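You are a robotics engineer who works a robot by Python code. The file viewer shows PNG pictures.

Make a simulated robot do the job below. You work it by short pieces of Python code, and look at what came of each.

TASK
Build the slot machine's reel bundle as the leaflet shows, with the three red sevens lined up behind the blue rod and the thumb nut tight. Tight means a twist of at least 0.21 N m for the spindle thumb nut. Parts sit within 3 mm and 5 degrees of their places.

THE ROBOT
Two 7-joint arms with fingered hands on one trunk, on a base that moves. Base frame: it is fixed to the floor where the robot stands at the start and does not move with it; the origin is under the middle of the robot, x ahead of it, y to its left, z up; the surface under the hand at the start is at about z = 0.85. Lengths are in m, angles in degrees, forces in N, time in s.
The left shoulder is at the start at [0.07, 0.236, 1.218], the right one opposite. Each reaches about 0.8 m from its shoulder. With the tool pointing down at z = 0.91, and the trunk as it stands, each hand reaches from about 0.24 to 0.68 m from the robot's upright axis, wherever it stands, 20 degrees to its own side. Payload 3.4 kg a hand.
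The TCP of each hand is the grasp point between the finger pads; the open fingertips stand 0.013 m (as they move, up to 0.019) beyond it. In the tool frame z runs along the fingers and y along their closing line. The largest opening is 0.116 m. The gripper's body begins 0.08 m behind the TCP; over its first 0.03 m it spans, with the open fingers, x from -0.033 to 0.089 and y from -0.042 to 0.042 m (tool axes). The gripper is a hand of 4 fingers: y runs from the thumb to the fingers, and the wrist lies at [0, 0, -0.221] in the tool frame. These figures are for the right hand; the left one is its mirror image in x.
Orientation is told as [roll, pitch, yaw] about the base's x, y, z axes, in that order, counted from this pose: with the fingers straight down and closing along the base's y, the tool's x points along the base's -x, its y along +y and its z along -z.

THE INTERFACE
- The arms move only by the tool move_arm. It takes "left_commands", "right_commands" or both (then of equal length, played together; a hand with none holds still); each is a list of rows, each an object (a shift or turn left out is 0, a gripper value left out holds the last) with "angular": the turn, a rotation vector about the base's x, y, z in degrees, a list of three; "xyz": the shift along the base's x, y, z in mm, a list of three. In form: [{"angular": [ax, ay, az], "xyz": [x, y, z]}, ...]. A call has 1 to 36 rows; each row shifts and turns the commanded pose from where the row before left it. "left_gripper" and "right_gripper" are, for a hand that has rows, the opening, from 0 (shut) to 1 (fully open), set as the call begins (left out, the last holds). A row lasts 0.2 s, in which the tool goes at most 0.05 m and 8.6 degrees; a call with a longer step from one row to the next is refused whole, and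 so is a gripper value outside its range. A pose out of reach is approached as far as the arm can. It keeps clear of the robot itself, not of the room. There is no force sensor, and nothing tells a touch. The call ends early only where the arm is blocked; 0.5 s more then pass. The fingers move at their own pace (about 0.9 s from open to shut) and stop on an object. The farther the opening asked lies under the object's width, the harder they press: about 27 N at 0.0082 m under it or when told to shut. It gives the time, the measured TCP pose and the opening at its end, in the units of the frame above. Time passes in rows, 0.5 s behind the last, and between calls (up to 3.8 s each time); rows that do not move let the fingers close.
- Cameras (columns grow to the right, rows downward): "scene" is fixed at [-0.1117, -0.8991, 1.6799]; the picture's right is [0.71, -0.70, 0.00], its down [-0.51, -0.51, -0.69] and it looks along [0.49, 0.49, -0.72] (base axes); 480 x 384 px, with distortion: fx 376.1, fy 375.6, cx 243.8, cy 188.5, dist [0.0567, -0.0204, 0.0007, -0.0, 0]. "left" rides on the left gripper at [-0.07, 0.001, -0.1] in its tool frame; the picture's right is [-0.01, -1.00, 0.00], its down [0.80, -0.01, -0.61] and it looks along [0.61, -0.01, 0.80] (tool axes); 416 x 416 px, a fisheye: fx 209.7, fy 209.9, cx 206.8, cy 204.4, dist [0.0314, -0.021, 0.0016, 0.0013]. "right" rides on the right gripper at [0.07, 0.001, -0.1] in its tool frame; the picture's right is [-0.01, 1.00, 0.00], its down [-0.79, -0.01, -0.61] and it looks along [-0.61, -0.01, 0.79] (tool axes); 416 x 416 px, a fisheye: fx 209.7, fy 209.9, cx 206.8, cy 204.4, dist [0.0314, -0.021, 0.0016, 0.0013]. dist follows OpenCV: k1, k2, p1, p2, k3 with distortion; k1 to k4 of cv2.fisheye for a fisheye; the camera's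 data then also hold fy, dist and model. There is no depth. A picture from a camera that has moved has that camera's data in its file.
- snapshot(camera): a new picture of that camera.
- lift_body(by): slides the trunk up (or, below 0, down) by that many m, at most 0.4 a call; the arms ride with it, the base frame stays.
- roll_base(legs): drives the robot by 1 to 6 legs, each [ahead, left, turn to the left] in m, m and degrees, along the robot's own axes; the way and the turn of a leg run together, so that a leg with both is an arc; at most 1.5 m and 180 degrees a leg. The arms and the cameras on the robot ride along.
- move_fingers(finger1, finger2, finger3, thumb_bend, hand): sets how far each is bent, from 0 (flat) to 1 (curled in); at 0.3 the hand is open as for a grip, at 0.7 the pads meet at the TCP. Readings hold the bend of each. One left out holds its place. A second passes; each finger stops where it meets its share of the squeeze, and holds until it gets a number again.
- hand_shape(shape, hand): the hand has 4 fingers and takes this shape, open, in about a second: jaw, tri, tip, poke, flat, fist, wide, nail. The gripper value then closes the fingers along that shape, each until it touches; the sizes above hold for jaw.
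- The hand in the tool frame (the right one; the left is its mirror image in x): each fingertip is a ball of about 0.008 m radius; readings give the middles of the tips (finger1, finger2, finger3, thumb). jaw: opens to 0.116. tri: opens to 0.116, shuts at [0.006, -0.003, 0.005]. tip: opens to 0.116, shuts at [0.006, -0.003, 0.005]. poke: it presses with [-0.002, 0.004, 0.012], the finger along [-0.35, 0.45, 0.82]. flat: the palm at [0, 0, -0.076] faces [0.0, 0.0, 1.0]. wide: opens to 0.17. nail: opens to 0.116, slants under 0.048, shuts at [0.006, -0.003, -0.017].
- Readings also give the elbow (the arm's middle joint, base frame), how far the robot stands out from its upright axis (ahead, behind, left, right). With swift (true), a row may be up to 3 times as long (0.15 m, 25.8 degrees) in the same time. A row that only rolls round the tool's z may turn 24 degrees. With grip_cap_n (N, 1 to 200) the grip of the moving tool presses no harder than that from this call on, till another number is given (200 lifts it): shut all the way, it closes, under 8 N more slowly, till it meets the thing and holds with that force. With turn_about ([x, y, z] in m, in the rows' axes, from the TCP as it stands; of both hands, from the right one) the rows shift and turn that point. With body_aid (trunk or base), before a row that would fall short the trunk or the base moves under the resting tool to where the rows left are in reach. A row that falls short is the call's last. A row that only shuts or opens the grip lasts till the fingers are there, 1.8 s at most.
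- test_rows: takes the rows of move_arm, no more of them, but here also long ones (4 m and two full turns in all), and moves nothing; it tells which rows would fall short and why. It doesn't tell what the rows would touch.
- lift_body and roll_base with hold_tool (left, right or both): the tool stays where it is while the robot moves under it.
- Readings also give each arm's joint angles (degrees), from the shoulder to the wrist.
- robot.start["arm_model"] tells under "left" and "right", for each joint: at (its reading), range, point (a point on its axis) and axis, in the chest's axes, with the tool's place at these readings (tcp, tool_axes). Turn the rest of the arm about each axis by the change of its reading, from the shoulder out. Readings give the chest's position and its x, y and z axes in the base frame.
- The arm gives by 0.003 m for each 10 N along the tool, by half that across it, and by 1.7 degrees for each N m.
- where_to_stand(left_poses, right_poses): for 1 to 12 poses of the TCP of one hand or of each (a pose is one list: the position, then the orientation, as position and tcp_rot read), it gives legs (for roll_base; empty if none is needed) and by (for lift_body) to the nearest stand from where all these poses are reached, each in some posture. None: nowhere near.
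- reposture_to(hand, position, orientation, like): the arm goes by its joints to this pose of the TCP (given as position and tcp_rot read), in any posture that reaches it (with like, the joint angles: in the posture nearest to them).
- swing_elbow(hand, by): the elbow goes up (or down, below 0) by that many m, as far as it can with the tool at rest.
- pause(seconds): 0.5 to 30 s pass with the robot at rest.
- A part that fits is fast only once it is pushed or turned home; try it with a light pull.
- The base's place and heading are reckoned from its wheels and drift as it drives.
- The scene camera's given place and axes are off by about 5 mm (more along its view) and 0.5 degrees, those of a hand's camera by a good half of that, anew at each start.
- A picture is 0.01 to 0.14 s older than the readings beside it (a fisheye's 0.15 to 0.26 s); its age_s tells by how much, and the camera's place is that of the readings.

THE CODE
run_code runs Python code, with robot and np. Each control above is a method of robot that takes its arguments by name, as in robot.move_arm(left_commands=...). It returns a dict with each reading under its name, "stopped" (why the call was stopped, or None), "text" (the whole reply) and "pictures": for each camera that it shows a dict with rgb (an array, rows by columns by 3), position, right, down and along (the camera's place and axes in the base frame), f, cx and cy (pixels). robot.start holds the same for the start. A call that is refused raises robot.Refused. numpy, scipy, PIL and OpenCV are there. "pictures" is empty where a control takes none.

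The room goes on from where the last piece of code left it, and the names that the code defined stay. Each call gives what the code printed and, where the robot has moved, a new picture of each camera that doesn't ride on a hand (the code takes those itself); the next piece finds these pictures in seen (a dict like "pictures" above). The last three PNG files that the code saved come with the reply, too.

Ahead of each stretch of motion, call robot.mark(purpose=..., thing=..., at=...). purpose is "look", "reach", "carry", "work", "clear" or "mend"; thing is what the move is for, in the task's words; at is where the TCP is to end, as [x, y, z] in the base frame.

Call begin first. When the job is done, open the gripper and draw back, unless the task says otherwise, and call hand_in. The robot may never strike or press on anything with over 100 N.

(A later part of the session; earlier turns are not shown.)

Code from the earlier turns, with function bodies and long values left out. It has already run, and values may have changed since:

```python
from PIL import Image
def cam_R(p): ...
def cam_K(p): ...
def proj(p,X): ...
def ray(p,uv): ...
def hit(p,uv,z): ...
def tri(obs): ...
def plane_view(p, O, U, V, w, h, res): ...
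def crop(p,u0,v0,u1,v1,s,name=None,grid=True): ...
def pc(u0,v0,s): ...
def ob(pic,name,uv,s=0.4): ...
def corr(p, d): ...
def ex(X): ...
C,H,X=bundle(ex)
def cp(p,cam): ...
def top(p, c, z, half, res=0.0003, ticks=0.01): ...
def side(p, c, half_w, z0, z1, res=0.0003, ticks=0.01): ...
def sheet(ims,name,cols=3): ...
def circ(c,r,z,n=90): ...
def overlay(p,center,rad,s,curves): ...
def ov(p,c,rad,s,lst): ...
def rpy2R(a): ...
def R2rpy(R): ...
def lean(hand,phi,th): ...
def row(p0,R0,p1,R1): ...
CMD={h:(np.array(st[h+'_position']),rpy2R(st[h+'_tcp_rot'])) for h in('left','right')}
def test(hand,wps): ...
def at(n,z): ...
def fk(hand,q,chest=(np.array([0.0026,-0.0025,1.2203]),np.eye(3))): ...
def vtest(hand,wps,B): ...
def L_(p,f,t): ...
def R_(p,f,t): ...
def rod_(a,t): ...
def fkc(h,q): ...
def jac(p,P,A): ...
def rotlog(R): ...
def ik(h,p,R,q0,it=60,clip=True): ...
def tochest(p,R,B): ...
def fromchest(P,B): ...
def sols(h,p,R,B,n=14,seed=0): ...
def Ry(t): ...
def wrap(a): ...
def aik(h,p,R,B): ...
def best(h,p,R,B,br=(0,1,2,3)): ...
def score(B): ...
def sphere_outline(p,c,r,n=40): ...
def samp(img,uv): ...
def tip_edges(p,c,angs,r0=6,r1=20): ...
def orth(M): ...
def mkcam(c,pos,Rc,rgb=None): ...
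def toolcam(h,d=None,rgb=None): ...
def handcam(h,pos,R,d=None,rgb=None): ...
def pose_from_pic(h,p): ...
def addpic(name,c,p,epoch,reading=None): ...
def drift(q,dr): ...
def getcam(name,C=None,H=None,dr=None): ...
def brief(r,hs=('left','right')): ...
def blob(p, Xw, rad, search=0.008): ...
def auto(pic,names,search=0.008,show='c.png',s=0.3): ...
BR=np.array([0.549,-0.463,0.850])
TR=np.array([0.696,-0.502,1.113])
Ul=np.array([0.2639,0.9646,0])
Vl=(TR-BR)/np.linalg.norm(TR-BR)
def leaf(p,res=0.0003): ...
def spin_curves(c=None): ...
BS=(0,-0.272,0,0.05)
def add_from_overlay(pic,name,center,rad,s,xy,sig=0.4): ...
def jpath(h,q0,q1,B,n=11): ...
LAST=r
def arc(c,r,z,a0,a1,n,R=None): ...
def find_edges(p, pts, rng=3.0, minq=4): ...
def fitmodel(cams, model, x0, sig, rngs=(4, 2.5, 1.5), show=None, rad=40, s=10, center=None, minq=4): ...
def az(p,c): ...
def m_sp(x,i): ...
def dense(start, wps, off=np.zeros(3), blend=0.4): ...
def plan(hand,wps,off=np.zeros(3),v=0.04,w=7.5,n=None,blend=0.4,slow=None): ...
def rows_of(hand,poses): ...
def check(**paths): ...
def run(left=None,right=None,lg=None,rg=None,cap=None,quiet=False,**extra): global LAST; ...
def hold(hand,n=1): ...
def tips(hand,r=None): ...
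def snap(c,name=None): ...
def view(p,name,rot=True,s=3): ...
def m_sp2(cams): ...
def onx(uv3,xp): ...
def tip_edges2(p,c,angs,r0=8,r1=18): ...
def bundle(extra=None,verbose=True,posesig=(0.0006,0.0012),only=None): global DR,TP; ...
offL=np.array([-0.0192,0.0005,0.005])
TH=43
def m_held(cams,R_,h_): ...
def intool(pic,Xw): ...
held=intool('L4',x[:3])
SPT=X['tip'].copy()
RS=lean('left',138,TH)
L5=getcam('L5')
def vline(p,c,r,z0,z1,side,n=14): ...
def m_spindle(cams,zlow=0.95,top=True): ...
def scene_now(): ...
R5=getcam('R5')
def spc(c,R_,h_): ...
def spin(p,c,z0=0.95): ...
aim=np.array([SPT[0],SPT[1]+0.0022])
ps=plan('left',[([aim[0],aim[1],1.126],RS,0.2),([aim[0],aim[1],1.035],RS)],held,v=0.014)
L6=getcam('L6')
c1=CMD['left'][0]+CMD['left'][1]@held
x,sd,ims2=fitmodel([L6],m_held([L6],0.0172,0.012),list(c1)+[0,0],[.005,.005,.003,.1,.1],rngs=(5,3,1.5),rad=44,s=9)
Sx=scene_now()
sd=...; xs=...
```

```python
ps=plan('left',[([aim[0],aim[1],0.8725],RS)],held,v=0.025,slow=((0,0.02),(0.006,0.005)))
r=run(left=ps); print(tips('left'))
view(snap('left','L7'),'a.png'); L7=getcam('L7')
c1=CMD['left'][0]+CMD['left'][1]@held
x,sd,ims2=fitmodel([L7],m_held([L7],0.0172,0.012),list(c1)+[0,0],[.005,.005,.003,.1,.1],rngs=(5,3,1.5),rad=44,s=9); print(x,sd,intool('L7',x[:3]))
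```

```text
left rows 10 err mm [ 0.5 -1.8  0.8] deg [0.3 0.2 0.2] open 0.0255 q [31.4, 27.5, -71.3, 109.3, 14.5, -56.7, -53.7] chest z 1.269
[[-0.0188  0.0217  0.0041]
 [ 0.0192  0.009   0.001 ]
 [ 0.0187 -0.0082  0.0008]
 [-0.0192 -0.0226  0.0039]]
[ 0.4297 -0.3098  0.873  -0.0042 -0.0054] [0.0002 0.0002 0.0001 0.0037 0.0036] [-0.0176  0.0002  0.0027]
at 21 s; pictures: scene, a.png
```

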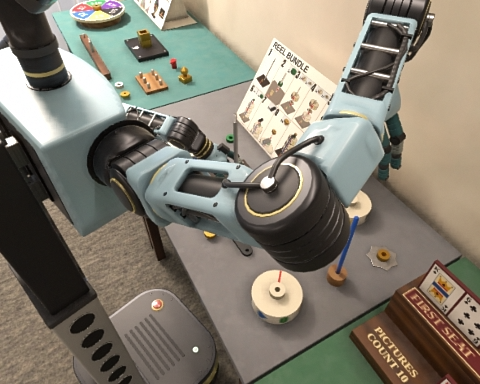

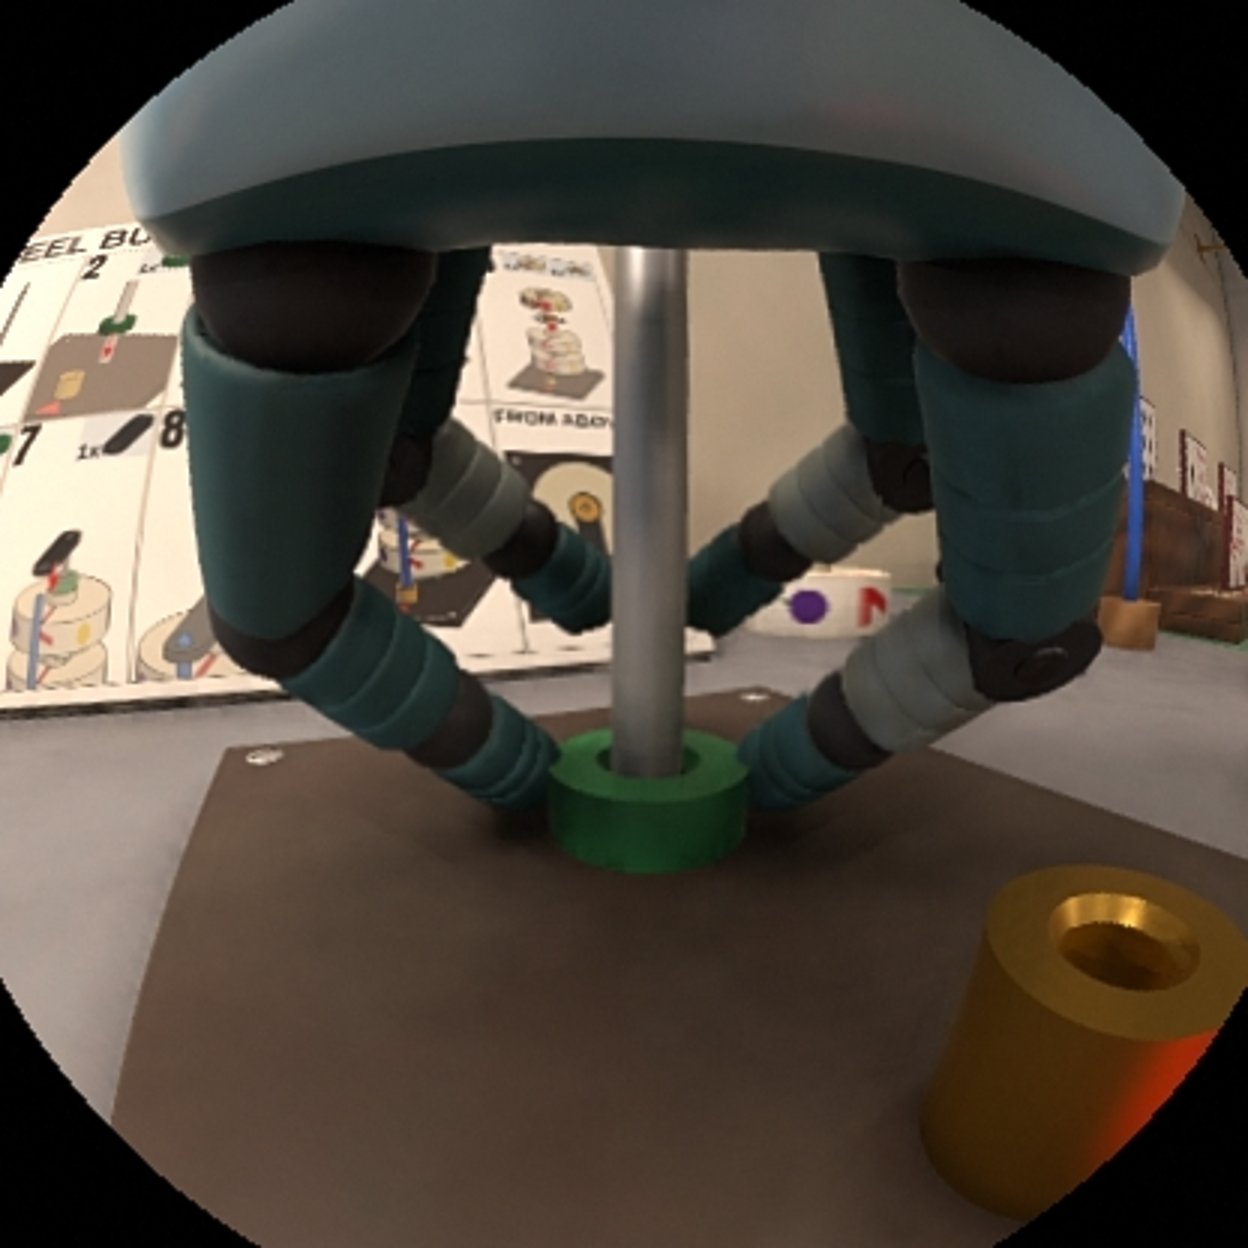

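```python
def redline(p,c,z,r0=0.024,r1=0.054,near=None):
    res=0.00025; half=0.06
    im=plane_view(p,[c[0]+half,c[1]+half,z],[0,-1,0],[-1,0,0],2*half,2*half,res).astype(float)
    yy,xx=np.mgrid[:im.shape[0],:im.shape[1]]; dx=half-yy*res; dy=half-xx*res; rr=np.hypot(dx,dy); an=np.degrees(np.arctan2(dy,dx))
    red=(im[...,0]-im[...,1])/(im[...,0]+1); mk=(rr>r0)&(rr<r1)
    if near is not None: mk&=np.abs(wrap(an-near))<20
    w=np.clip(red-np.median(red[mk])-0.4*(red[mk].max()-np.median(red[mk])),0,None)*mk
    mx,my=(w*dx).sum()/w.sum(),(w*dy).sum()/w.sum()
    a1=np.degrees(np.arctan2(my,mx))
    # direction of the stroke itself
    t=np.radians(a1); u=dx*np.cos(t)+dy*np.sin(t); v=-dx*np.sin(t)+dy*np.cos(t); k=w>0
    s=np.polyfit(u[k],v[k],1,w=np.sqrt(w[k]))[0]
    return a1%360,(a1+np.degrees(np.arctan(s)))%360
for n,pics,near in(('reelA',['R0','R1','S0','R5'],33),('reelB',['R0','R1','L1','S0','L5'],174),('reelC',['L0','L1','R0'],107)):
    print(n,[(k,np.round(redline(getcam(k),X[n],0.8855,near=near),1)) for k in pics])
print('target',np.degrees(np.arctan2(*(X['sock']-X['tip'])[[1,0]])),np.degrees(np.arctan2(*(X['sNL']+X['sNR']-X['sFL']-X['sFR'])[[1,0]])))
offR=np.array([0.0192,0,0.005])
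def hp_(hand,P_,f,t=TH,off=None):
    R=lean(hand,f,t); off=(offR if hand=='right' else offL) if off is None else off; return np.array(P_)-R@off,R
for z in(1.17,1.08,0.995,0.93):
    print(z,'R',[(f,int(best('right',*hp_('right',at('tip',z),f),BS,(0,))[0])) for f in range(150,250,10)])
    print(z,'L',[(f,int(best('left',*hp_('left',at('tip',z),f),BS,(0,))[0])) for f in range(110,190,10)])
print('reelC',[(f,int(best('left',*hp_('left',at('reelC',0.893),f),BS,(0,))[0])) for f in range(80,150,10)])
print('reelB',[(f,int(best('right',*hp_('right',at('reelB',0.893),f),BS,(0,))[0])) for f in range(150,220,10)])
print('reelA',[(f,int(best('right',*hp_('right',at('reelA',0.893),f),BS,(0,1))[0])) for f in range(50,130,10)])
print('star1',[(f,int(best('right',*hp_('right',at('star1',0.86),f),BS,(0,))[0])) for f in range(140,220,10)])
```

```text
reelA [('R0', array([33.4, 32.9])), ('R1', array([32.3, 32.4])), ('S0', array([32.2, 32.9])), ('R5', array([33.2, 32.7]))]
reelB [('R0', array([174.6, 174.5])), ('R1', array([175.5, 174.5])), ('L1', array([173.5, 174.8])), ('S0', array([176. , 175.2])), ('L5', array([168.5, 174.8]))]
reelC [('L0', array([106.4, 106.8])), ('L1', array([106.7, 106.7])), ('R0', array([107.1, 106.2]))]
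target 164.43316456822728 164.62430293565666
1.17 R [(150, 29), (160, 24), (170, 19), (180, 15), (190, 12), (200, 10), (210, 10), (220, 11), (230, 13), (240, 16)]
1.17 L [(110, 27), (120, 23), (130, 21), (140, 19), (150, 20), (160, 21), (170, 24), (180, 29)]
1.08 R [(150, 26), (160, 22), (170, 17), (180, 13), (190, 10), (200, 8), (210, 7), (220, 8), (230, 10), (240, 14)]
1.08 L [(110, 25), (120, 21), (130, 18), (140, 17), (150, 18), (160, 19), (170, 22), (180, 27)]
0.995 R [(150, 25), (160, 25), (170, 21), (180, 16), (190, 13), (200, 12), (210, 11), (220, 12), (230, 14), (240, 17)]
0.995 L [(110, 28), (120, 24), (130, 22), (140, 21), (150, 21), (160, 23), (170, 26), (180, 28)]
0.93 R [(150, 23), (160, 25), (170, 27), (180, 23), (190, 20), (200, 18), (210, 18), (220, 18), (230, 20), (240, 24)]
0.93 L [(110, 34), (120, 30), (130, 28), (140, 27), (150, 27), (160, 29), (170, 32), (180, 29)]
reelC [(80, 4), (90, 12), (100, 22), (110, 28), (120, 23), (130, 19), (140, 15)]
reelB [(150, 47), (160, 49), (170, 49), (180, 48), (190, 47), (200, 45), (210, 41)]
reelA [(50, 15), (60, 14), (70, 12), (80, 8), (90, 5), (100, 1), (110, 0), (120, -2)]
star1 [(140, 25), (150, 23), (160, 21), (170, 20), (180, 21), (190, 23), (200, 25), (210, 29)]
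at 21 s; pictures: none, as the robot has not moved
```

```python
robot.mark(purpose='clear',thing='green spacer',at=[0.39,-0.27,0.95])
r=run(left=hold('left'),lg=0.47,cap=14)
robot.mark(purpose='reach',thing='first reel',at=[0.405,-0.093,0.91])
c0=CMD['left'][0]+CMD['left'][1]@offL; zt_=CMD['left'][1][:,2]
PHC=105
ps=plan('left',[(c0-zt_*0.085,CMD['left'][1]),([0.395,-0.14,0.965],lean('left',115,TH)),(at('reelC',0.935),lean('left',PHC,TH))],offL,v=0.04,slow=((0.01,0.015),(0,0.02)))
print(check(left=ps))
r=run(left=ps); view(snap('left','L8'),'a.png')
pR,RR_=hp_('right',at('star1',0.905),175)
Q,m,E,W,S=aik('right',pR,RR_,BS)
for j in range(40,56,2): print(j,np.round(Q[0,j]),np.round(E[j],2),int(m[0,j]))
jpath('right',LAST['right_joint angles'],Q[0,48],BS)
```

```text
left rows 1 err mm [ 0.3 -0.9  0.1] deg [0.3 0.3 0.2] open 0.0355 q [31.3, 27.4, -71.4, 109.2, 14.5, -56.6, -53.7] chest z 1.2689
every row is in reach
left rows 10 err mm [-0.3  0.3  1.1] deg [0.1 0.2 0.1] open 0.0543 q [39.2, 75.6, -64.5, 118.7, 100.5, -41.1, -139.8] chest z 1.2699
40 [ 114.   67. -159.  130.    6.  -51.   21.] [ 0.19 -0.76  1.29] -12
42 [  94.   77. -136.  130.    8.  -52.    8.] [ 0.15 -0.77  1.25] 11
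44 [ 35.  80. -74. 130.  10. -54.  -5.] [ 0.12 -0.77  1.22] 13
46 [ -5.  73. -31. 130.  11. -55. -18.] [ 0.09 -0.77  1.18] 13
48 [-17.  63. -16. 130.  12. -57. -30.] [ 0.06 -0.75  1.14] 13
50 [-21.  52.  -8. 130.  12. -59. -42.] [ 0.03 -0.72  1.1 ] 13
52 [-23.  40.  -3. 130.  11. -62. -53.] [ 0.02 -0.69  1.07] 13
54 [-23.  29.   1. 130.  11. -64. -65.] [ 0.   -0.64  1.04] 13
0.0 tcp [ 0.371 -0.675  1.257] wrist [ 0.37  -0.675  1.478] elb [ 0.092 -0.758  1.385] z [ 0. -0. -1.]
0.1 tcp [ 0.39  -0.7    1.208] wrist [ 0.382 -0.684  1.429] elb [ 0.096 -0.767  1.361] z [ 0.04 -0.07 -1.  ]
0.2 tcp [ 0.405 -0.718  1.161] wrist [ 0.388 -0.688  1.38 ] elb [ 0.099 -0.774  1.336] z [ 0.08 -0.14 -0.99]
0.3 tcp [ 0.418 -0.73   1.115] wrist [ 0.39  -0.687  1.33 ] elb [ 0.1   -0.779  1.31 ] z [ 0.12 -0.19 -0.97]
0.4 tcp [ 0.427 -0.734  1.072] wrist [ 0.387 -0.681  1.283] elb [ 0.099 -0.782  1.284] z [ 0.18 -0.24 -0.95]
0.5 tcp [ 0.435 -0.729  1.032] wrist [ 0.38  -0.67   1.238] elb [ 0.097 -0.782  1.257] z [ 0.25 -0.27 -0.93]
0.6 tcp [ 0.441 -0.715  0.997] wrist [ 0.368 -0.655  1.197] elb [ 0.092 -0.78   1.231] z [ 0.33 -0.27 -0.9 ]
0.7 tcp [ 0.446 -0.692  0.968] wrist [ 0.353 -0.636  1.161] elb [ 0.086 -0.775  1.206] z [ 0.42 -0.25 -0.87]
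0.8 tcp [ 0.448 -0.66   0.945] wrist [ 0.336 -0.614  1.13 ] elb [ 0.078 -0.769  1.182] z [ 0.51 -0.21 -0.84]
0.9 tcp [ 0.448 -0.621  0.93 ] wrist [ 0.316 -0.589  1.104] elb [ 0.069 -0.76   1.158] z [ 0.6  -0.15 -0.79]
1.0 tcp [ 0.445 -0.576  0.923] wrist [ 0.294 -0.563  1.085] elb [ 0.058 -0.748  1.137] z [ 0.68 -0.06 -0.73]
at 26 s; pictures: scene, a.png
```

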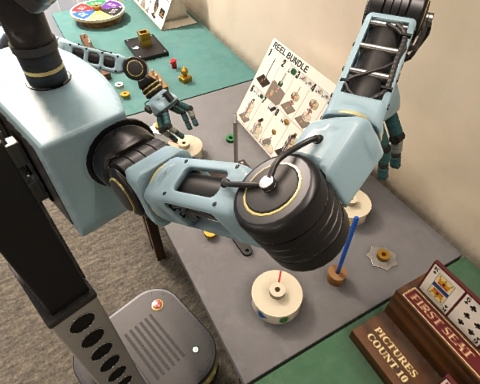

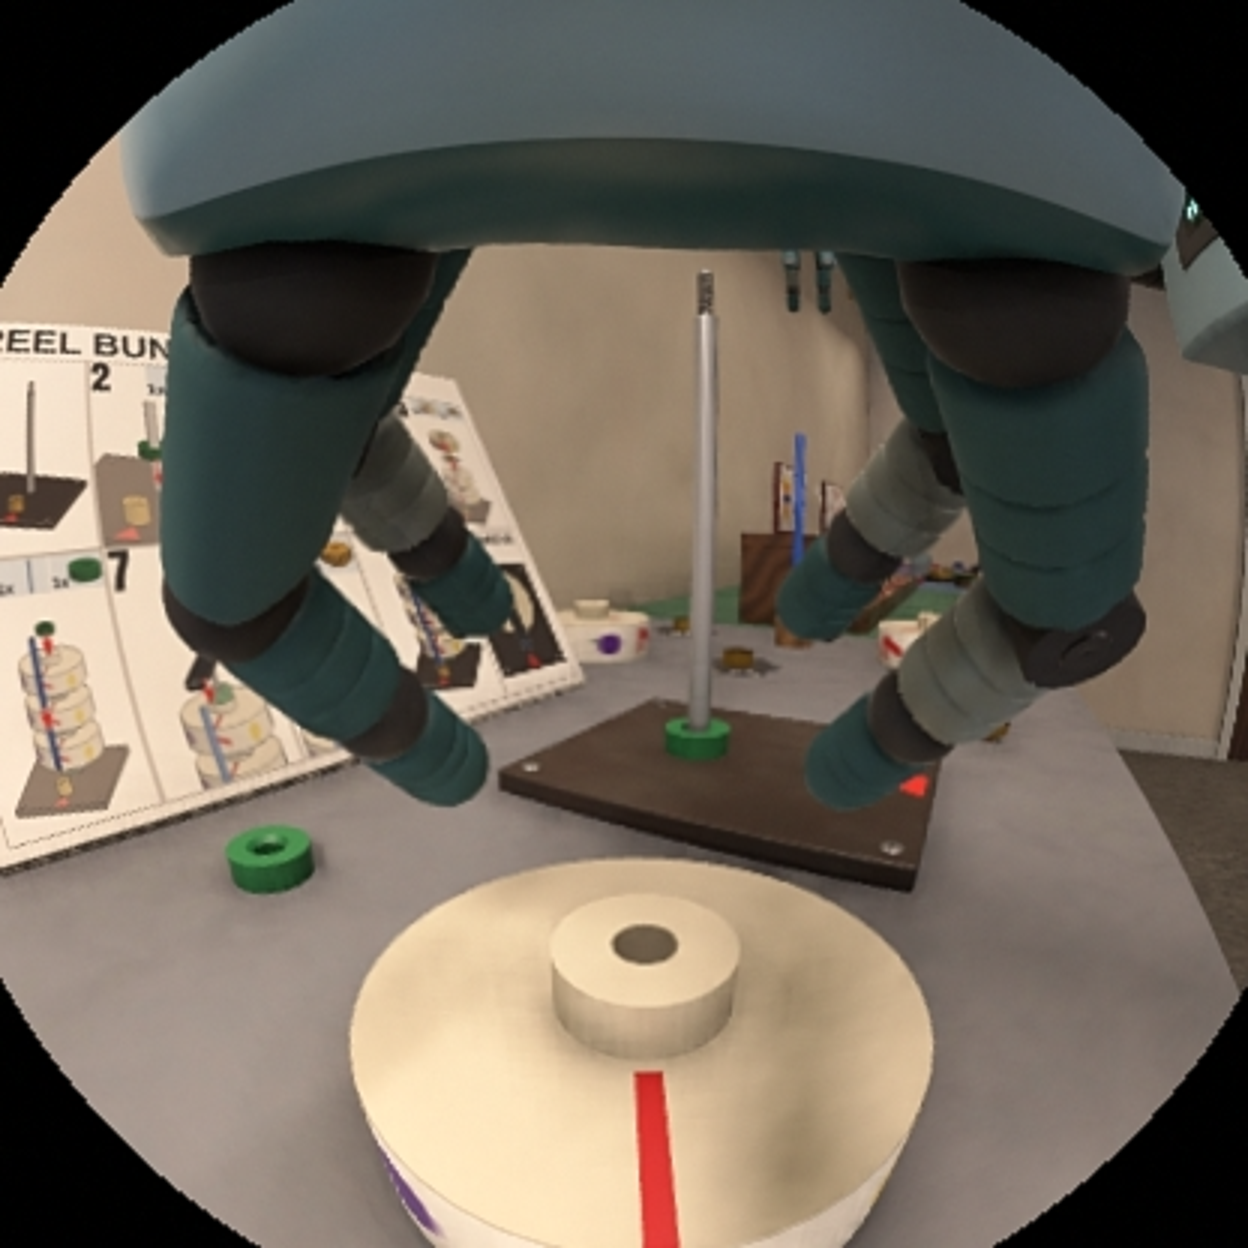

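```python
CMD['right']=(np.array([0.3700,-0.6760,1.2530]),rpy2R([0.1,0.1,-0.2]))
for f1,f2 in[(175,195),(165,170),(160,160)]:
    w=[hp_('right',[0.44,-0.56,1.12],178,22),hp_('right',at('star1',0.905),f1),hp_('right',at('star1',0.86),f1),hp_('right',at('star1',0.92),f1),hp_('right',[0.43,-0.42,1.15],f2),hp_('right',at('tip',1.135),f2),hp_('right',at('tip',0.885),f2)]
    print(f1,f2,test('right',w))
```

```text
175 195 right hand would fall short: row 3, 5, 6, 7 (row 3: joint 1, 2 at its end (1 is at the shoulder); short by 0.005 m and 0.0 degrees; another posture of the arm reaches the last pose; with body_aid the robot looks for a place from which the rows are in reach)
right fingertips at the last pose, as now bent (base frame): [[0.411, -0.247, 0.886], [0.438, -0.24, 0.912], [0.472, -0.367, 0.912], [0.446, -0.374, 0.886]]
165 170 right hand would fall short: row 3, 6, 7 (row 3: joint 1, 2 at its end (1 is at the shoulder); short by 0.013 m and 0.0 degrees; another posture of the arm reaches the last pose; with body_aid the robot looks for a place from which the rows are in reach)
right fingertips at the last pose, as now bent (base frame): [[0.44, -0.246, 0.886], [0.467, -0.251, 0.912], [0.444, -0.381, 0.912], [0.417, -0.376, 0.886]]
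160 160 right hand would fall short: row 3, 6, 7 (row 3: joint 1, 2 at its end (1 is at the shoulder); short by 0.019 m and 0.0 degrees; another posture of the arm reaches the last pose; with body_aid the robot looks for a place from which the rows are in reach)
right fingertips at the last pose, as now bent (base frame): [[0.451, -0.249, 0.886], [0.477, -0.258, 0.912], [0.432, -0.382, 0.912], [0.406, -0.373, 0.886]]
at 26 s; pictures: scene
```

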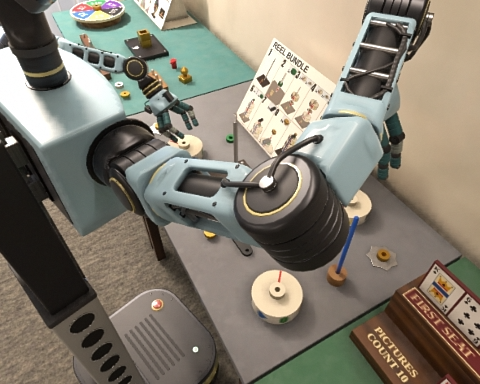

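```python
def hand_spheres(h,p,R,w=0.066):
    sx=1 if h=='right' else -1; S=[]
    for a in(0.019,-0.019):
        for b in(1,-1):
            S+=[((a,b*w,0.005),0.008,'tip'),((a,b*(w+0.053)/2,-0.02),0.011,'finger'),((a,b*0.053,-0.043),0.013,'finger'),((a,b*0.04,-0.07),0.013,'finger'),((a*0.6,b*0.022,-0.098),0.025,'palm')]
    S+=[((sx*0.07,0,-0.098),0.024,'camera'),((0,0,-0.15),0.04,'wrist'),((0,0,-0.221),0.055,'wrist')]
    return [(p+R@np.array(c),r_,n) for c,r_,n in S]
def arm_spheres(W,E,S):
    return [(W+(E-W)*t,0.05,'forearm') for t in(0.15,0.3,0.45,0.6,0.75)]+[(E,0.07,'elbow')]+[((E+S)/2,0.05,'upper')]
def cyl(c,r_,z0,z1):
    def f(q):
        a=np.hypot(q[0]-c[0],q[1]-c[1])-r_; b=max(z0-q[2],q[2]-z1)
        return np.hypot(max(a,0),max(b,0))+min(max(a,b),0)
    return f
def box(O,U,V,Wd,dims):
    M=np.array([U,V,Wd])
    def f(q):
        l=M@(q-O); d=np.maximum(-l,l-np.array(dims)); return np.linalg.norm(np.maximum(d,0))+min(d.max(),0)
    return f
nrm=np.array([0.9646,-0.2639,0])
OB={'rod':cyl(X['rodt'],0.005,0.85,1.087),'holder':cyl(X['rodt'],0.023,0.85,0.88),'spindle':cyl(SPT,0.006,0.85,1.112),'socket':cyl(X['sock'],0.014,0.85,0.884),
    'reelA':cyl(X['reelA'],0.059,0.85,0.9),'reelB':cyl(X['reelB'],0.059,0.85,0.9),'reelC':cyl(X['reelC'],0.059,0.85,0.9),
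    'leaflet':box(BR,Ul,Vl,np.cross(Ul,Vl),[0.42,0.305,0.01]),'table':lambda q:q[2]-0.8495 if q@nrm>0.2 else 1.0,
    'wall':lambda q:0.885-q@nrm}
# the card stand on the green table
print(tri([(getcam('S0'),(1310/3-.5,782/3-.5)),(getcam('R1'),(262/3-.5,462/3-.5))]),hit(getcam('R1'),(430/3,197/3),0.85),hit(getcam('R1'),(400/3,405/3),0.85),hit(getcam('S0'),(1185/3,873/3),0.95))
def clear(sph,skip=()):
    out={}
    for n,f in OB.items():
        if n in skip: continue
        out[n]=min((f(c)-r_,nm) for c,r_,nm in sph)
    return out
def merge(a,b):
    for k,v in b.items():
        if k not in a or v[0]<a[k][0]: a[k]=v
    return a
def fmt(c,lim=0.06): return ', '.join('%s %d (%s)'%(k,v[0]*1000,v[1]) for k,v in sorted(c.items(),key=lambda kv:kv[1][0]) if v[0]<lim)
def jclear(h,q0,q1,B,w=0.066):
    c={}
    for t in np.linspace(0,1,21):
        q=np.array(q0)*(1-t)+np.array(q1)*t; p,T,P_,A_=fkc(h,q); Pw_=fromchest(P_,B)
        merge(c,clear(hand_spheres(h,fromchest(p,B),T,w)+arm_spheres(Pw_[5],Pw_[3],Pw_[1])))
    return c
def pclear(h,poses,w=0.035,skip=()):
    c={}
    for p,R in poses: merge(c,clear(hand_spheres(h,p,R,w),skip))
    return fmt(c)
for P_,f in[([0.42,-0.54,1.0],170),([0.42,-0.54,1.05],170),([0.42,-0.52,1.08],170),([0.42,-0.5,1.03],170),([0.43,-0.55,1.12],170)]:
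    pR,RR_=hp_('right',P_,f); Q,m,E,W,S=aik('right',pR,RR_,BS)
    for j in(48,52): print(P_,j,np.round(Q[0,j]),int(m[0,j]),fmt(jclear('right',LAST['right_joint angles'],Q[0,j],BS),0.1))
```

```text
(array([ 0.4139, -0.8708,  1.0685]), [array([-0.93,  0.42]), array([-0.49,  0.99])]) [ 0.2882 -0.8186  0.85  ] [ 0.4589 -0.865   0.85  ] [ 0.3864 -0.8424  0.95  ]
[0.42, -0.54, 1.0] 48 [  3.  69. -24. 145.  21. -79. -20.] 0 rod -9 (finger)
[0.42, -0.54, 1.0] 52 [-10.  47.  -9. 145.  14. -86. -41.] 0 rod -12 (finger)
[0.42, -0.54, 1.05] 48 [  9.  71. -19. 148.  32. -86. -22.] -4 rod -7 (tip)
[0.42, -0.54, 1.05] 52 [ -1.  47.  -6. 148.  22. -96. -41.] -4 rod -8 (finger)
[0.42, -0.52, 1.08] 48 [ 29.  69. -32. 149.  38. -93. -19.] -4 rod 0 (tip)
[0.42, -0.52, 1.08] 52 [  12.   47.  -14.  149.   25. -105.  -38.] -4 rod -6 (tip)
[0.42, -0.5, 1.03] 48 [ 32.  66. -49. 147.  25. -90. -13.] -2 rod -1 (tip)
[0.42, -0.5, 1.03] 52 [  7.  47. -23. 147.  14. -98. -34.] -2 rod -5 (tip)
[0.43, -0.55, 1.12] 48 [ 25.  72. -16. 146.  49. -93. -26.] -2 rod 30 (tip)
[0.43, -0.55, 1.12] 52 [  17.   49.   -4.  146.   36. -108.  -42.] -2 rod 16 (tip)
at 26 s; pictures: none, as the robot has not moved
```

```python
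OB['cards']=box(np.array([0.29,-0.815,0.85]),nrm,-Ul,np.array([0,0,1.]),[0.19,0.6,0.22])
res_=[]
for px in(0.44,0.48):
  for py in(-0.57,-0.52,-0.47):
    for pz in(0.98,1.04,1.10):
      for t in(20,32,43):
        pR,RR_=hp_('right',[px,py,pz],172,t); o=aik('right',pR,RR_,BS)
        if o is None: continue
        Q,m,E,W,S=o
        for j in(46,49):
            if m[0,j]<4 or Q[0,j,1]>80: continue
            c=jclear('right',LAST['right_joint angles'],Q[0,j],BS); res_.append((min(v[0] for v in c.values()),px,py,pz,t,j,int(m[0,j]),np.round(Q[0,j]),fmt(c,0.08)))
for r_ in sorted(res_,key=lambda a:-a[0])[:14]: print(r_[1:])
```

```text
(0.48, -0.57, 1.1, 43, 49, 8, array([ 23.,  66., -16., 135.,  44., -87., -37.]), 'rod 32 (tip)')
(0.48, -0.57, 1.1, 32, 49, 17, array([ 39.,  64., -27., 126.,  56., -94., -39.]), 'rod 27 (tip)')
(0.48, -0.57, 1.1, 32, 46, 17, array([ 76.,  76., -69., 126.,  65., -81., -32.]), 'rod 25 (tip)')
(0.44, -0.47, 1.1, 20, 46, 18, array([ 86.,  58., -76., 125.,  75., -94., -17.]), 'rod 25 (tip)')
(0.48, -0.57, 1.1, 20, 49, 13, array([  54.,   61.,  -38.,  115.,   66., -101.,  -42.]), 'rod 22 (tip)')
(0.44, -0.52, 1.1, 20, 46, 18, array([ 84.,  68., -74., 126.,  76., -91., -25.]), 'rod 21 (tip)')
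(0.44, -0.47, 1.1, 32, 46, 8, array([ 82.,  61., -75., 135.,  61., -93., -12.]), 'rod 19 (tip)')
(0.44, -0.57, 1.1, 32, 49, 8, array([ 26.,  67., -14., 135.,  57., -96., -37.]), 'rod 19 (tip)')
(0.44, -0.52, 1.1, 32, 46, 7, array([ 77.,  72., -70., 136.,  63., -88., -20.]), 'rod 18 (tip)')
(0.44, -0.57, 1.1, 20, 46, 19, array([ 81.,  76., -71., 125.,  78., -89., -34.]), 'rod 18 (tip)')
(0.48, -0.57, 1.1, 20, 46, 27, array([ 86.,  70., -76., 115.,  77., -87., -37.]), 'rod 17 (tip)')
(0.48, -0.57, 1.04, 43, 46, 9, array([ 39.,  79., -48., 134.,  39., -70., -23.]), 'rod 17 (finger), cards 67 (tip)')
(0.44, -0.47, 1.1, 20, 49, 6, array([  61.,   50.,  -49.,  125.,   64., -108.,  -23.]), 'rod 17 (tip)')
(0.44, -0.57, 1.1, 20, 49, 12, array([  43.,   65.,  -28.,  125.,   67., -103.,  -39.]), 'rod 16 (tip)')
at 26 s; pictures: none, as the robot has not moved
```

```python
robot.mark(purpose='reach',thing='first star wheel',at=[0.445,-0.576,0.88])
r=robot.hand_shape(shape='tip',hand='right')
ps=plan('right',[([0.46,-0.535,1.15],lean('right',175,20))],offR,v=0.045)
print(pclear('right',ps,0.066),check(right=ps))
r=run(right=ps,rg=0.42,cap=200); print(tips('right'))
pR,RR_=hp_('right',at('star1',0.90),175); Q,m,E,W,S=aik('right',pR,RR_,BS)
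for j in(45,46,47,48,50): print(j,np.round(Q[0,j]),int(m[0,j]),fmt(jclear('right',LAST['right_joint angles'],Q[0,j],BS,0.034),0.1))
```

```text
every row is in reach
right rows 6 err mm [-0.2  1.4  1.2] deg [ 0.1 -0.  -0.1] open 0.047 q [-21.8, 130.5, 29.5, 118.0, 108.0, -61.7, -37.5] chest z 1.2699
[[ 0.019   0.03    0.004 ]
 [-0.019   0.0296  0.004 ]
 [-0.0189 -0.0299  0.0042]
 [ 0.0192 -0.0309  0.0047]]
45 [ 10.  77. -48. 129.   9. -54. -11.] 14 rod -7 (finger), table 44 (tip), reelA 52 (camera), holder 54 (tip), reelB 61 (tip), cards 91 (finger)
46 [ -4.  73. -32. 129.  10. -55. -17.] 14 rod 3 (finger), table 44 (tip), reelA 52 (camera), holder 58 (tip), reelB 62 (tip)
47 [-12.  68. -23. 129.  10. -56. -23.] 14 rod 10 (finger), table 44 (tip), reelA 52 (camera), holder 60 (tip), reelB 62 (tip)
48 [-17.  62. -17. 129.  11. -57. -30.] 14 rod 14 (finger), table 44 (tip), reelA 52 (camera), holder 62 (tip), reelB 63 (tip)
50 [-21.  51.  -9. 129.  11. -59. -42.] 14 rod 18 (finger), table 44 (tip), reelA 52 (camera), holder 63 (finger), reelB 64 (tip)
at 28 s; pictures: scene
```

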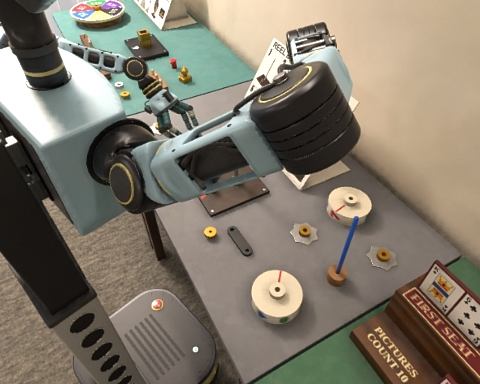

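```python
res_=[]
for px in(0.425,0.445):
  for py in(-0.56,-0.53,-0.50):
    for pz in(0.91,0.94):
      for f in(160,175):
        pR,RR_=hp_('right',[px,py,pz],f,43); o=aik('right',pR,RR_,BS)
        if o is None: continue
        Q,m,E,W,S=o
        for j in(48,50,52):
            if m[0,j]<4: continue
            c=jclear('right',LAST['right_joint angles'],Q[0,j],BS,0.032); res_.append((c['rod'][0],px,py,pz,f,j,int(m[0,j]),np.round(Q[0,j]),fmt(c,0.07)))
for r_ in sorted(res_,key=lambda a:-a[0])[:30:2]: print(r_[1:])
```

```text
(0.425, -0.56, 0.94, 175, 52, 6, array([-22.,  43.,  -3., 137.,  12., -69., -51.]), 'rod 24 (finger)')
(0.425, -0.56, 0.94, 175, 50, 6, array([-20.,  54.,  -7., 137.,  14., -66., -39.]), 'rod 22 (finger)')
(0.425, -0.56, 0.91, 175, 52, 11, array([-23.,  42.,  -6., 133.,   9., -64., -50.]), 'rod 19 (finger), table 54 (tip), reelA 58 (camera)')
(0.425, -0.56, 0.94, 175, 48, 6, array([-16.,  66., -14., 137.,  14., -64., -28.]), 'rod 17 (finger)')
(0.445, -0.56, 0.94, 175, 48, 10, array([ -7.,  65., -21., 133.,  17., -64., -29.]), 'rod 16 (finger)')
(0.445, -0.53, 0.94, 175, 52, 10, array([-10.,  45., -15., 134.,  10., -73., -44.]), 'rod 16 (finger)')
(0.445, -0.53, 0.91, 175, 52, 14, array([-11.,  44., -18., 130.,   6., -68., -43.]), 'rod 13 (finger), table 52 (tip), reelB 62 (tip)')
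(0.445, -0.53, 0.94, 175, 50, 10, array([ -4.,  56., -23., 134.,  12., -71., -33.]), 'rod 11 (finger)')
(0.425, -0.53, 0.94, 175, 50, 6, array([-10.,  56., -20., 138.,  10., -71., -32.]), 'rod 10 (finger)')
(0.445, -0.53, 0.91, 175, 50, 14, array([ -5.,  54., -27., 130.,   8., -66., -32.]), 'rod 8 (finger), table 53 (tip), reelB 63 (tip)')
(0.445, -0.5, 0.91, 175, 52, 14, array([ -4.,  45., -28., 130.,   3., -71., -36.]), 'rod 5 (finger), table 48 (tip), reelB 62 (tip), holder 65 (tip)')
(0.425, -0.5, 0.94, 175, 52, 6, array([ -7.,  47., -24., 137.,   4., -76., -37.]), 'rod 4 (finger)')
(0.425, -0.5, 0.91, 175, 52, 10, array([ -9.,  46., -26., 133.,   1., -71., -35.]), 'rod 1 (finger), table 47 (tip), holder 60 (tip), reelA 64 (camera)')
(0.445, -0.56, 0.94, 160, 52, 11, array([ -6.,  45., -18., 132.,   3., -82., -31.]), 'rod 0 (finger)')
(0.445, -0.53, 0.91, 175, 48, 14, array([  7.,  64., -41., 130.,   9., -65., -20.]), 'rod -1 (finger), table 54 (tip), reelB 62 (tip), holder 68 (tip)')
at 28 s; pictures: none, as the robot has not moved
```

```python
OBall=dict(OB)
res_=[]; q0=LAST['right_joint angles']
OB={k:OBall[k] for k in('rod',)}
for px in(0.43,0.47,0.5):
  for py in(-0.60,-0.57,-0.54):
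    for pz in(0.94,1.0,1.06):
      for f,t in((175,43),(190,43),(205,43),(190,30)):
        pR,RR_=hp_('right',[px,py,pz],f,t); o=aik('right',pR,RR_,BS)
        if o is None: continue
        Q,m,E,W,S=o
        for j in(47,50):
            if m[0,j]<5 or Q[0,j,1]>78: continue
            c=jclear('right',q0,Q[0,j],BS,0.032); res_.append((c['rod'][0],px,py,pz,f,t,j,int(m[0,j]),np.round(Q[0,j]),fmt(c,0.1)))
OB=dict(OBall)
for r_ in sorted(res_,key=lambda a:-a[0])[:24]: print(r_[1:])
```

```text
(0.43, -0.54, 1.0, 205, 43, 47, 6, array([-32.,  71.,  16., 137.,  54., -49., -71.]), 'rod 85 (finger)')
(0.47, -0.54, 1.06, 205, 43, 47, 12, array([ -2.,  77.,   0., 132.,  66., -56., -71.]), 'rod 85 (finger)')
(0.43, -0.57, 1.06, 205, 43, 47, 6, array([-44.,  71.,  42., 138.,  71., -55., -79.]), 'rod 75 (finger)')
(0.43, -0.57, 1.06, 205, 43, 50, 6, array([-22.,  57.,  27., 138.,  66., -70., -86.]), 'rod 74 (finger)')
(0.47, -0.54, 1.06, 205, 43, 50, 12, array([ -1.,  60.,   4., 132.,  60., -70., -79.]), 'rod 73 (finger)')
(0.47, -0.57, 1.06, 190, 43, 47, 9, array([ -9.,  76.,   6., 135.,  54., -61., -53.]), 'rod 73 (finger)')
(0.47, -0.57, 1.06, 205, 43, 47, 14, array([-18.,  76.,  17., 129.,  71., -55., -79.]), 'rod 72 (camera)')
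(0.5, -0.54, 1.06, 205, 43, 47, 18, array([ 21.,  76., -23., 125.,  66., -56., -72.]), 'rod 68 (camera)')
(0.43, -0.57, 1.0, 205, 43, 47, 9, array([-40.,  68.,  27., 134.,  61., -48., -81.]), 'rod 68 (palm)')
(0.47, -0.6, 1.06, 190, 43, 47, 11, array([-25.,  75.,  23., 132.,  58., -59., -60.]), 'rod 67 (finger)')
(0.43, -0.54, 1.0, 205, 43, 50, 6, array([-22.,  54.,  13., 137.,  52., -62., -83.]), 'rod 67 (finger)')
(0.5, -0.57, 1.06, 190, 43, 47, 16, array([ 16.,  76., -18., 128.,  55., -61., -54.]), 'rod 66 (finger)')
(0.5, -0.54, 1.06, 205, 43, 50, 18, array([ 11.,  60.,  -6., 125.,  60., -69., -80.]), 'rod 66 (camera)')
(0.47, -0.57, 1.06, 205, 43, 50, 14, array([ -7.,  60.,  13., 129.,  65., -69., -85.]), 'rod 66 (camera)')
(0.5, -0.57, 1.06, 190, 43, 50, 16, array([  8.,  60.,  -3., 128.,  49., -73., -64.]), 'rod 64 (finger)')
(0.47, -0.54, 1.0, 205, 43, 47, 15, array([ -6.,  73.,  -7., 129.,  56., -49., -71.]), 'rod 64 (camera)')
(0.5, -0.6, 1.06, 190, 43, 47, 18, array([  0.,  77.,  -1., 126.,  59., -58., -60.]), 'rod 62 (camera)')
(0.47, -0.6, 1.06, 190, 43, 50, 11, array([-10.,  59.,  15., 132.,  54., -72., -70.]), 'rod 62 (finger)')
(0.47, -0.57, 1.06, 190, 43, 50, 9, array([ -4.,  59.,   7., 135.,  49., -74., -64.]), 'rod 62 (finger)')
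(0.5, -0.57, 1.06, 205, 43, 47, 21, array([  7.,  77.,  -8., 123.,  71., -54., -79.]), 'rod 61 (camera)')
(0.43, -0.57, 1.0, 205, 43, 50, 9, array([-27.,  52.,  20., 134.,  58., -62., -90.]), 'rod 61 (palm)')
(0.43, -0.54, 0.94, 205, 43, 47, 12, array([-27.,  68.,   1., 131.,  45., -42., -72.]), 'rod 60 (palm)')
(0.47, -0.54, 1.06, 190, 43, 47, 7, array([ 12.,  76., -16., 136.,  50., -64., -46.]), 'rod 59 (finger)')
(0.47, -0.54, 1.0, 205, 43, 50, 15, array([ -8.,  56.,   1., 129.,  53., -62., -82.]), 'rod 58 (camera)')
at 28 s; pictures: none, as the robot has not moved
```

```python
def leafcrop(p,u0,v0,w,h,res=0.00012): return plane_view(p,TR+Ul*0.43+Vl*0.005-Ul*u0-Vl*v0,-Ul,-Vl,w,h,res)
A=[Image.fromarray(leafcrop(getcam(k),u0,0.03,0.085,0.145,0.00016)) for k,u0 in(('L5',0.18),('L5',0.258),('L7',0.337))]
sheet(A,'a.png',3)
A=[Image.fromarray(leafcrop(getcam(k),0.18,0.03,0.245,0.145,0.0003)) for k in('R0','S0')]
sheet(A,'b.png',1)
```

```text
at 28 s; pictures: a.png, b.png
```

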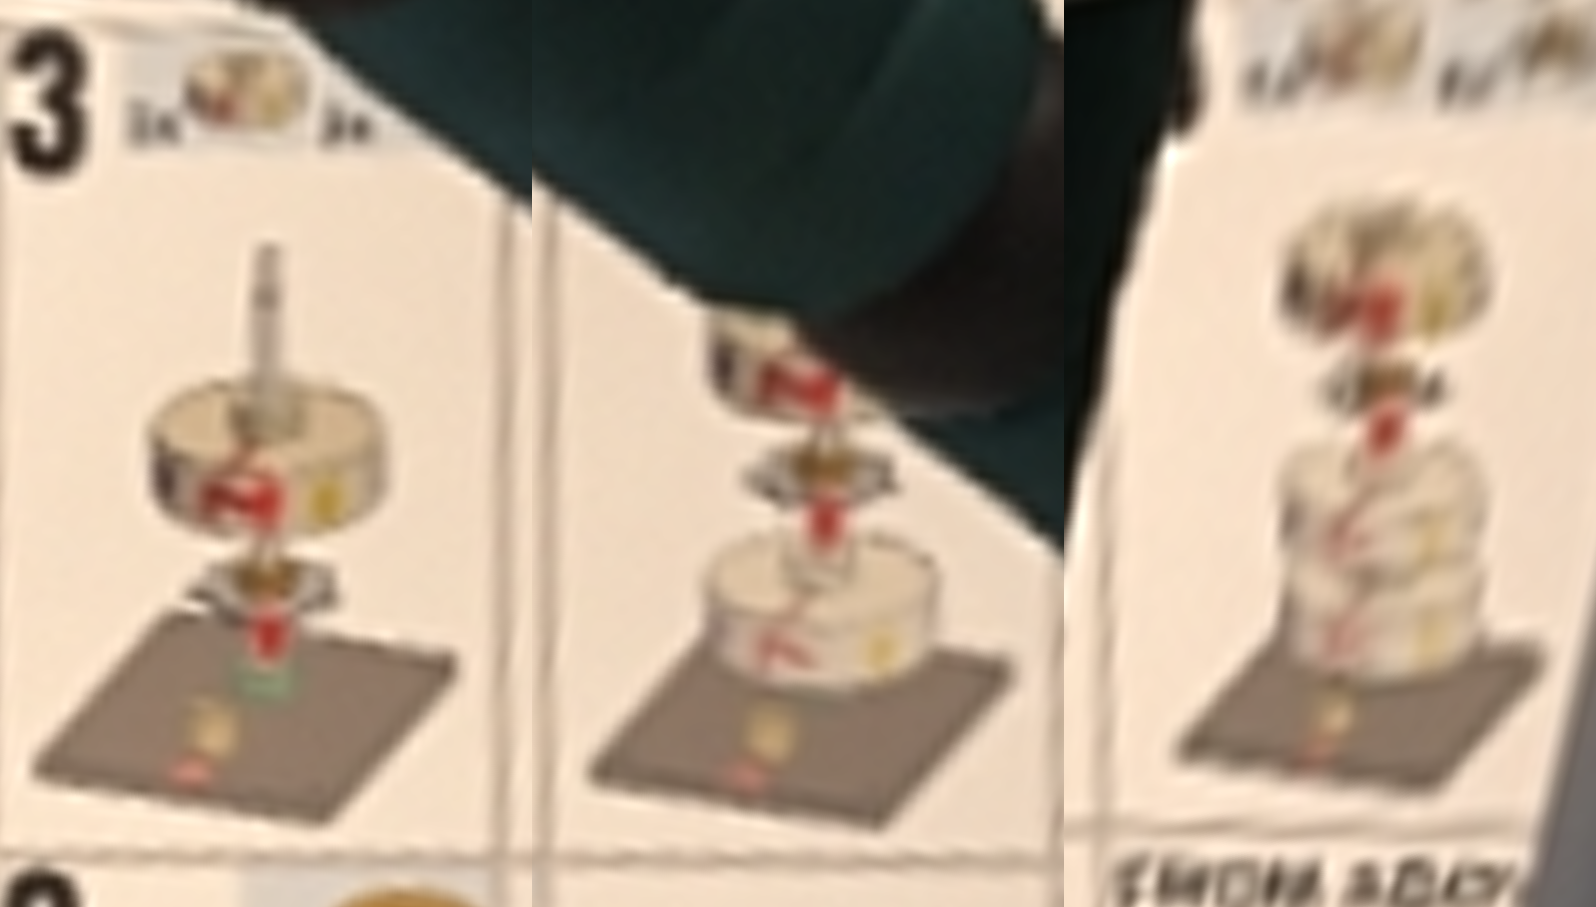

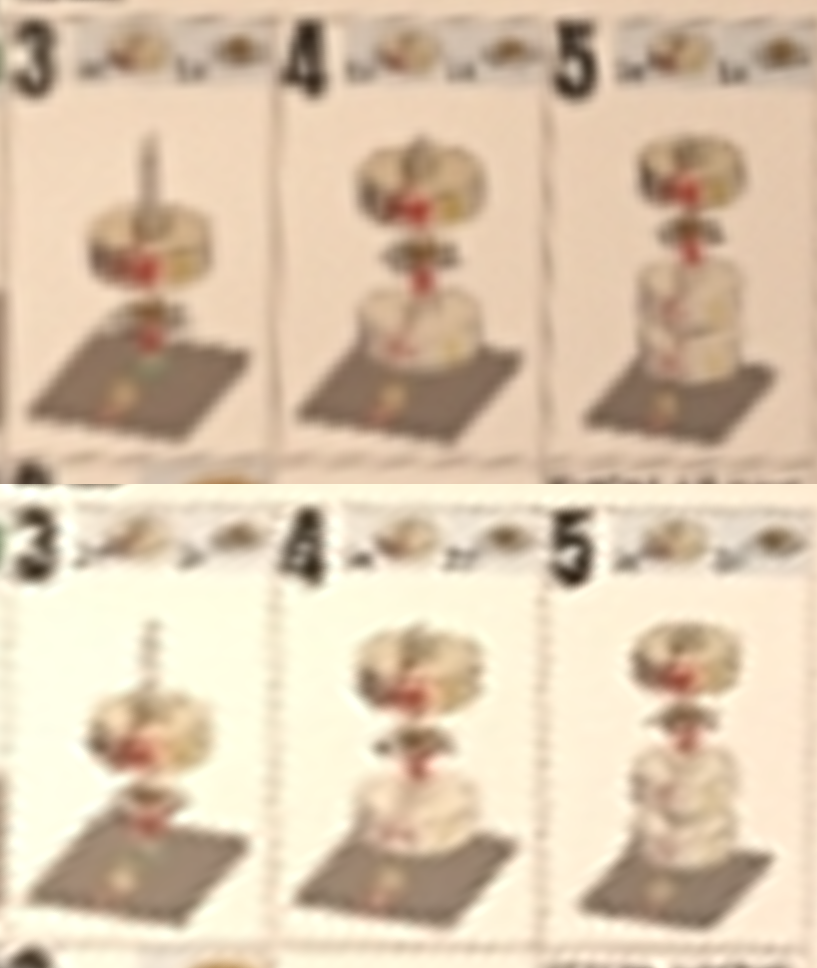

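```python
pR,RR_=hp_('right',[0.43,-0.552,0.925],198,43); Q,m,E,W,S=aik('right',pR,RR_,BS)
for j in(47,48): print(j,np.round(Q[0,j]),int(m[0,j]),fmt(jclear('right',q0,Q[0,j],BS,0.032),0.08))
c=jclear('right',q0,Q[0,48],BS,0.032)
if min(v[0] for v in c.values())>0.04:
    r=robot.reposture_to(hand='right',position=[float(v) for v in pR],orientation=[float(v) for v in R2rpy(RR_)],like=[float(v) for v in Q[0,48]]); brief(r); LAST=r
    CMD['right']=(pR.copy(),RR_.copy()); print(pR)
    view(snap('right','R9'),'a.png')
```

```text
47 [-27.  67.  -2. 131.  34. -43. -60.] 13 rod 50 (palm), reelA 62 (camera), table 69 (tip), reelB 75 (tip)
48 [-27.  61.   0. 131.  36. -46. -66.] 13 rod 49 (palm), reelA 62 (camera), table 69 (tip), reelB 75 (tip)
stopped None clock 31.3
left [0.4084, -0.1022, 0.9531] [0.1, 42.8, 105.2] open 0.0543 q [39.3, 75.6, -64.5, 118.7, 100.5, -41.2, -139.7] elbow [0.1384, 0.2231, 1.2071]
right [0.4412, -0.548, 0.9418] [0.3, -42.8, 17.7] open 0.0485 q [-26.9, 63.4, 0.1, 130.6, 36.5, -44.9, -64.8] elbow [0.0385, -0.7524, 1.1459]
chest [0.0003, -0.2708, 1.2698] base [0.0006, -0.2702, -0.2]
[ 0.4401 -0.5487  0.9418]
at 31 s; pictures: scene, a.png
```

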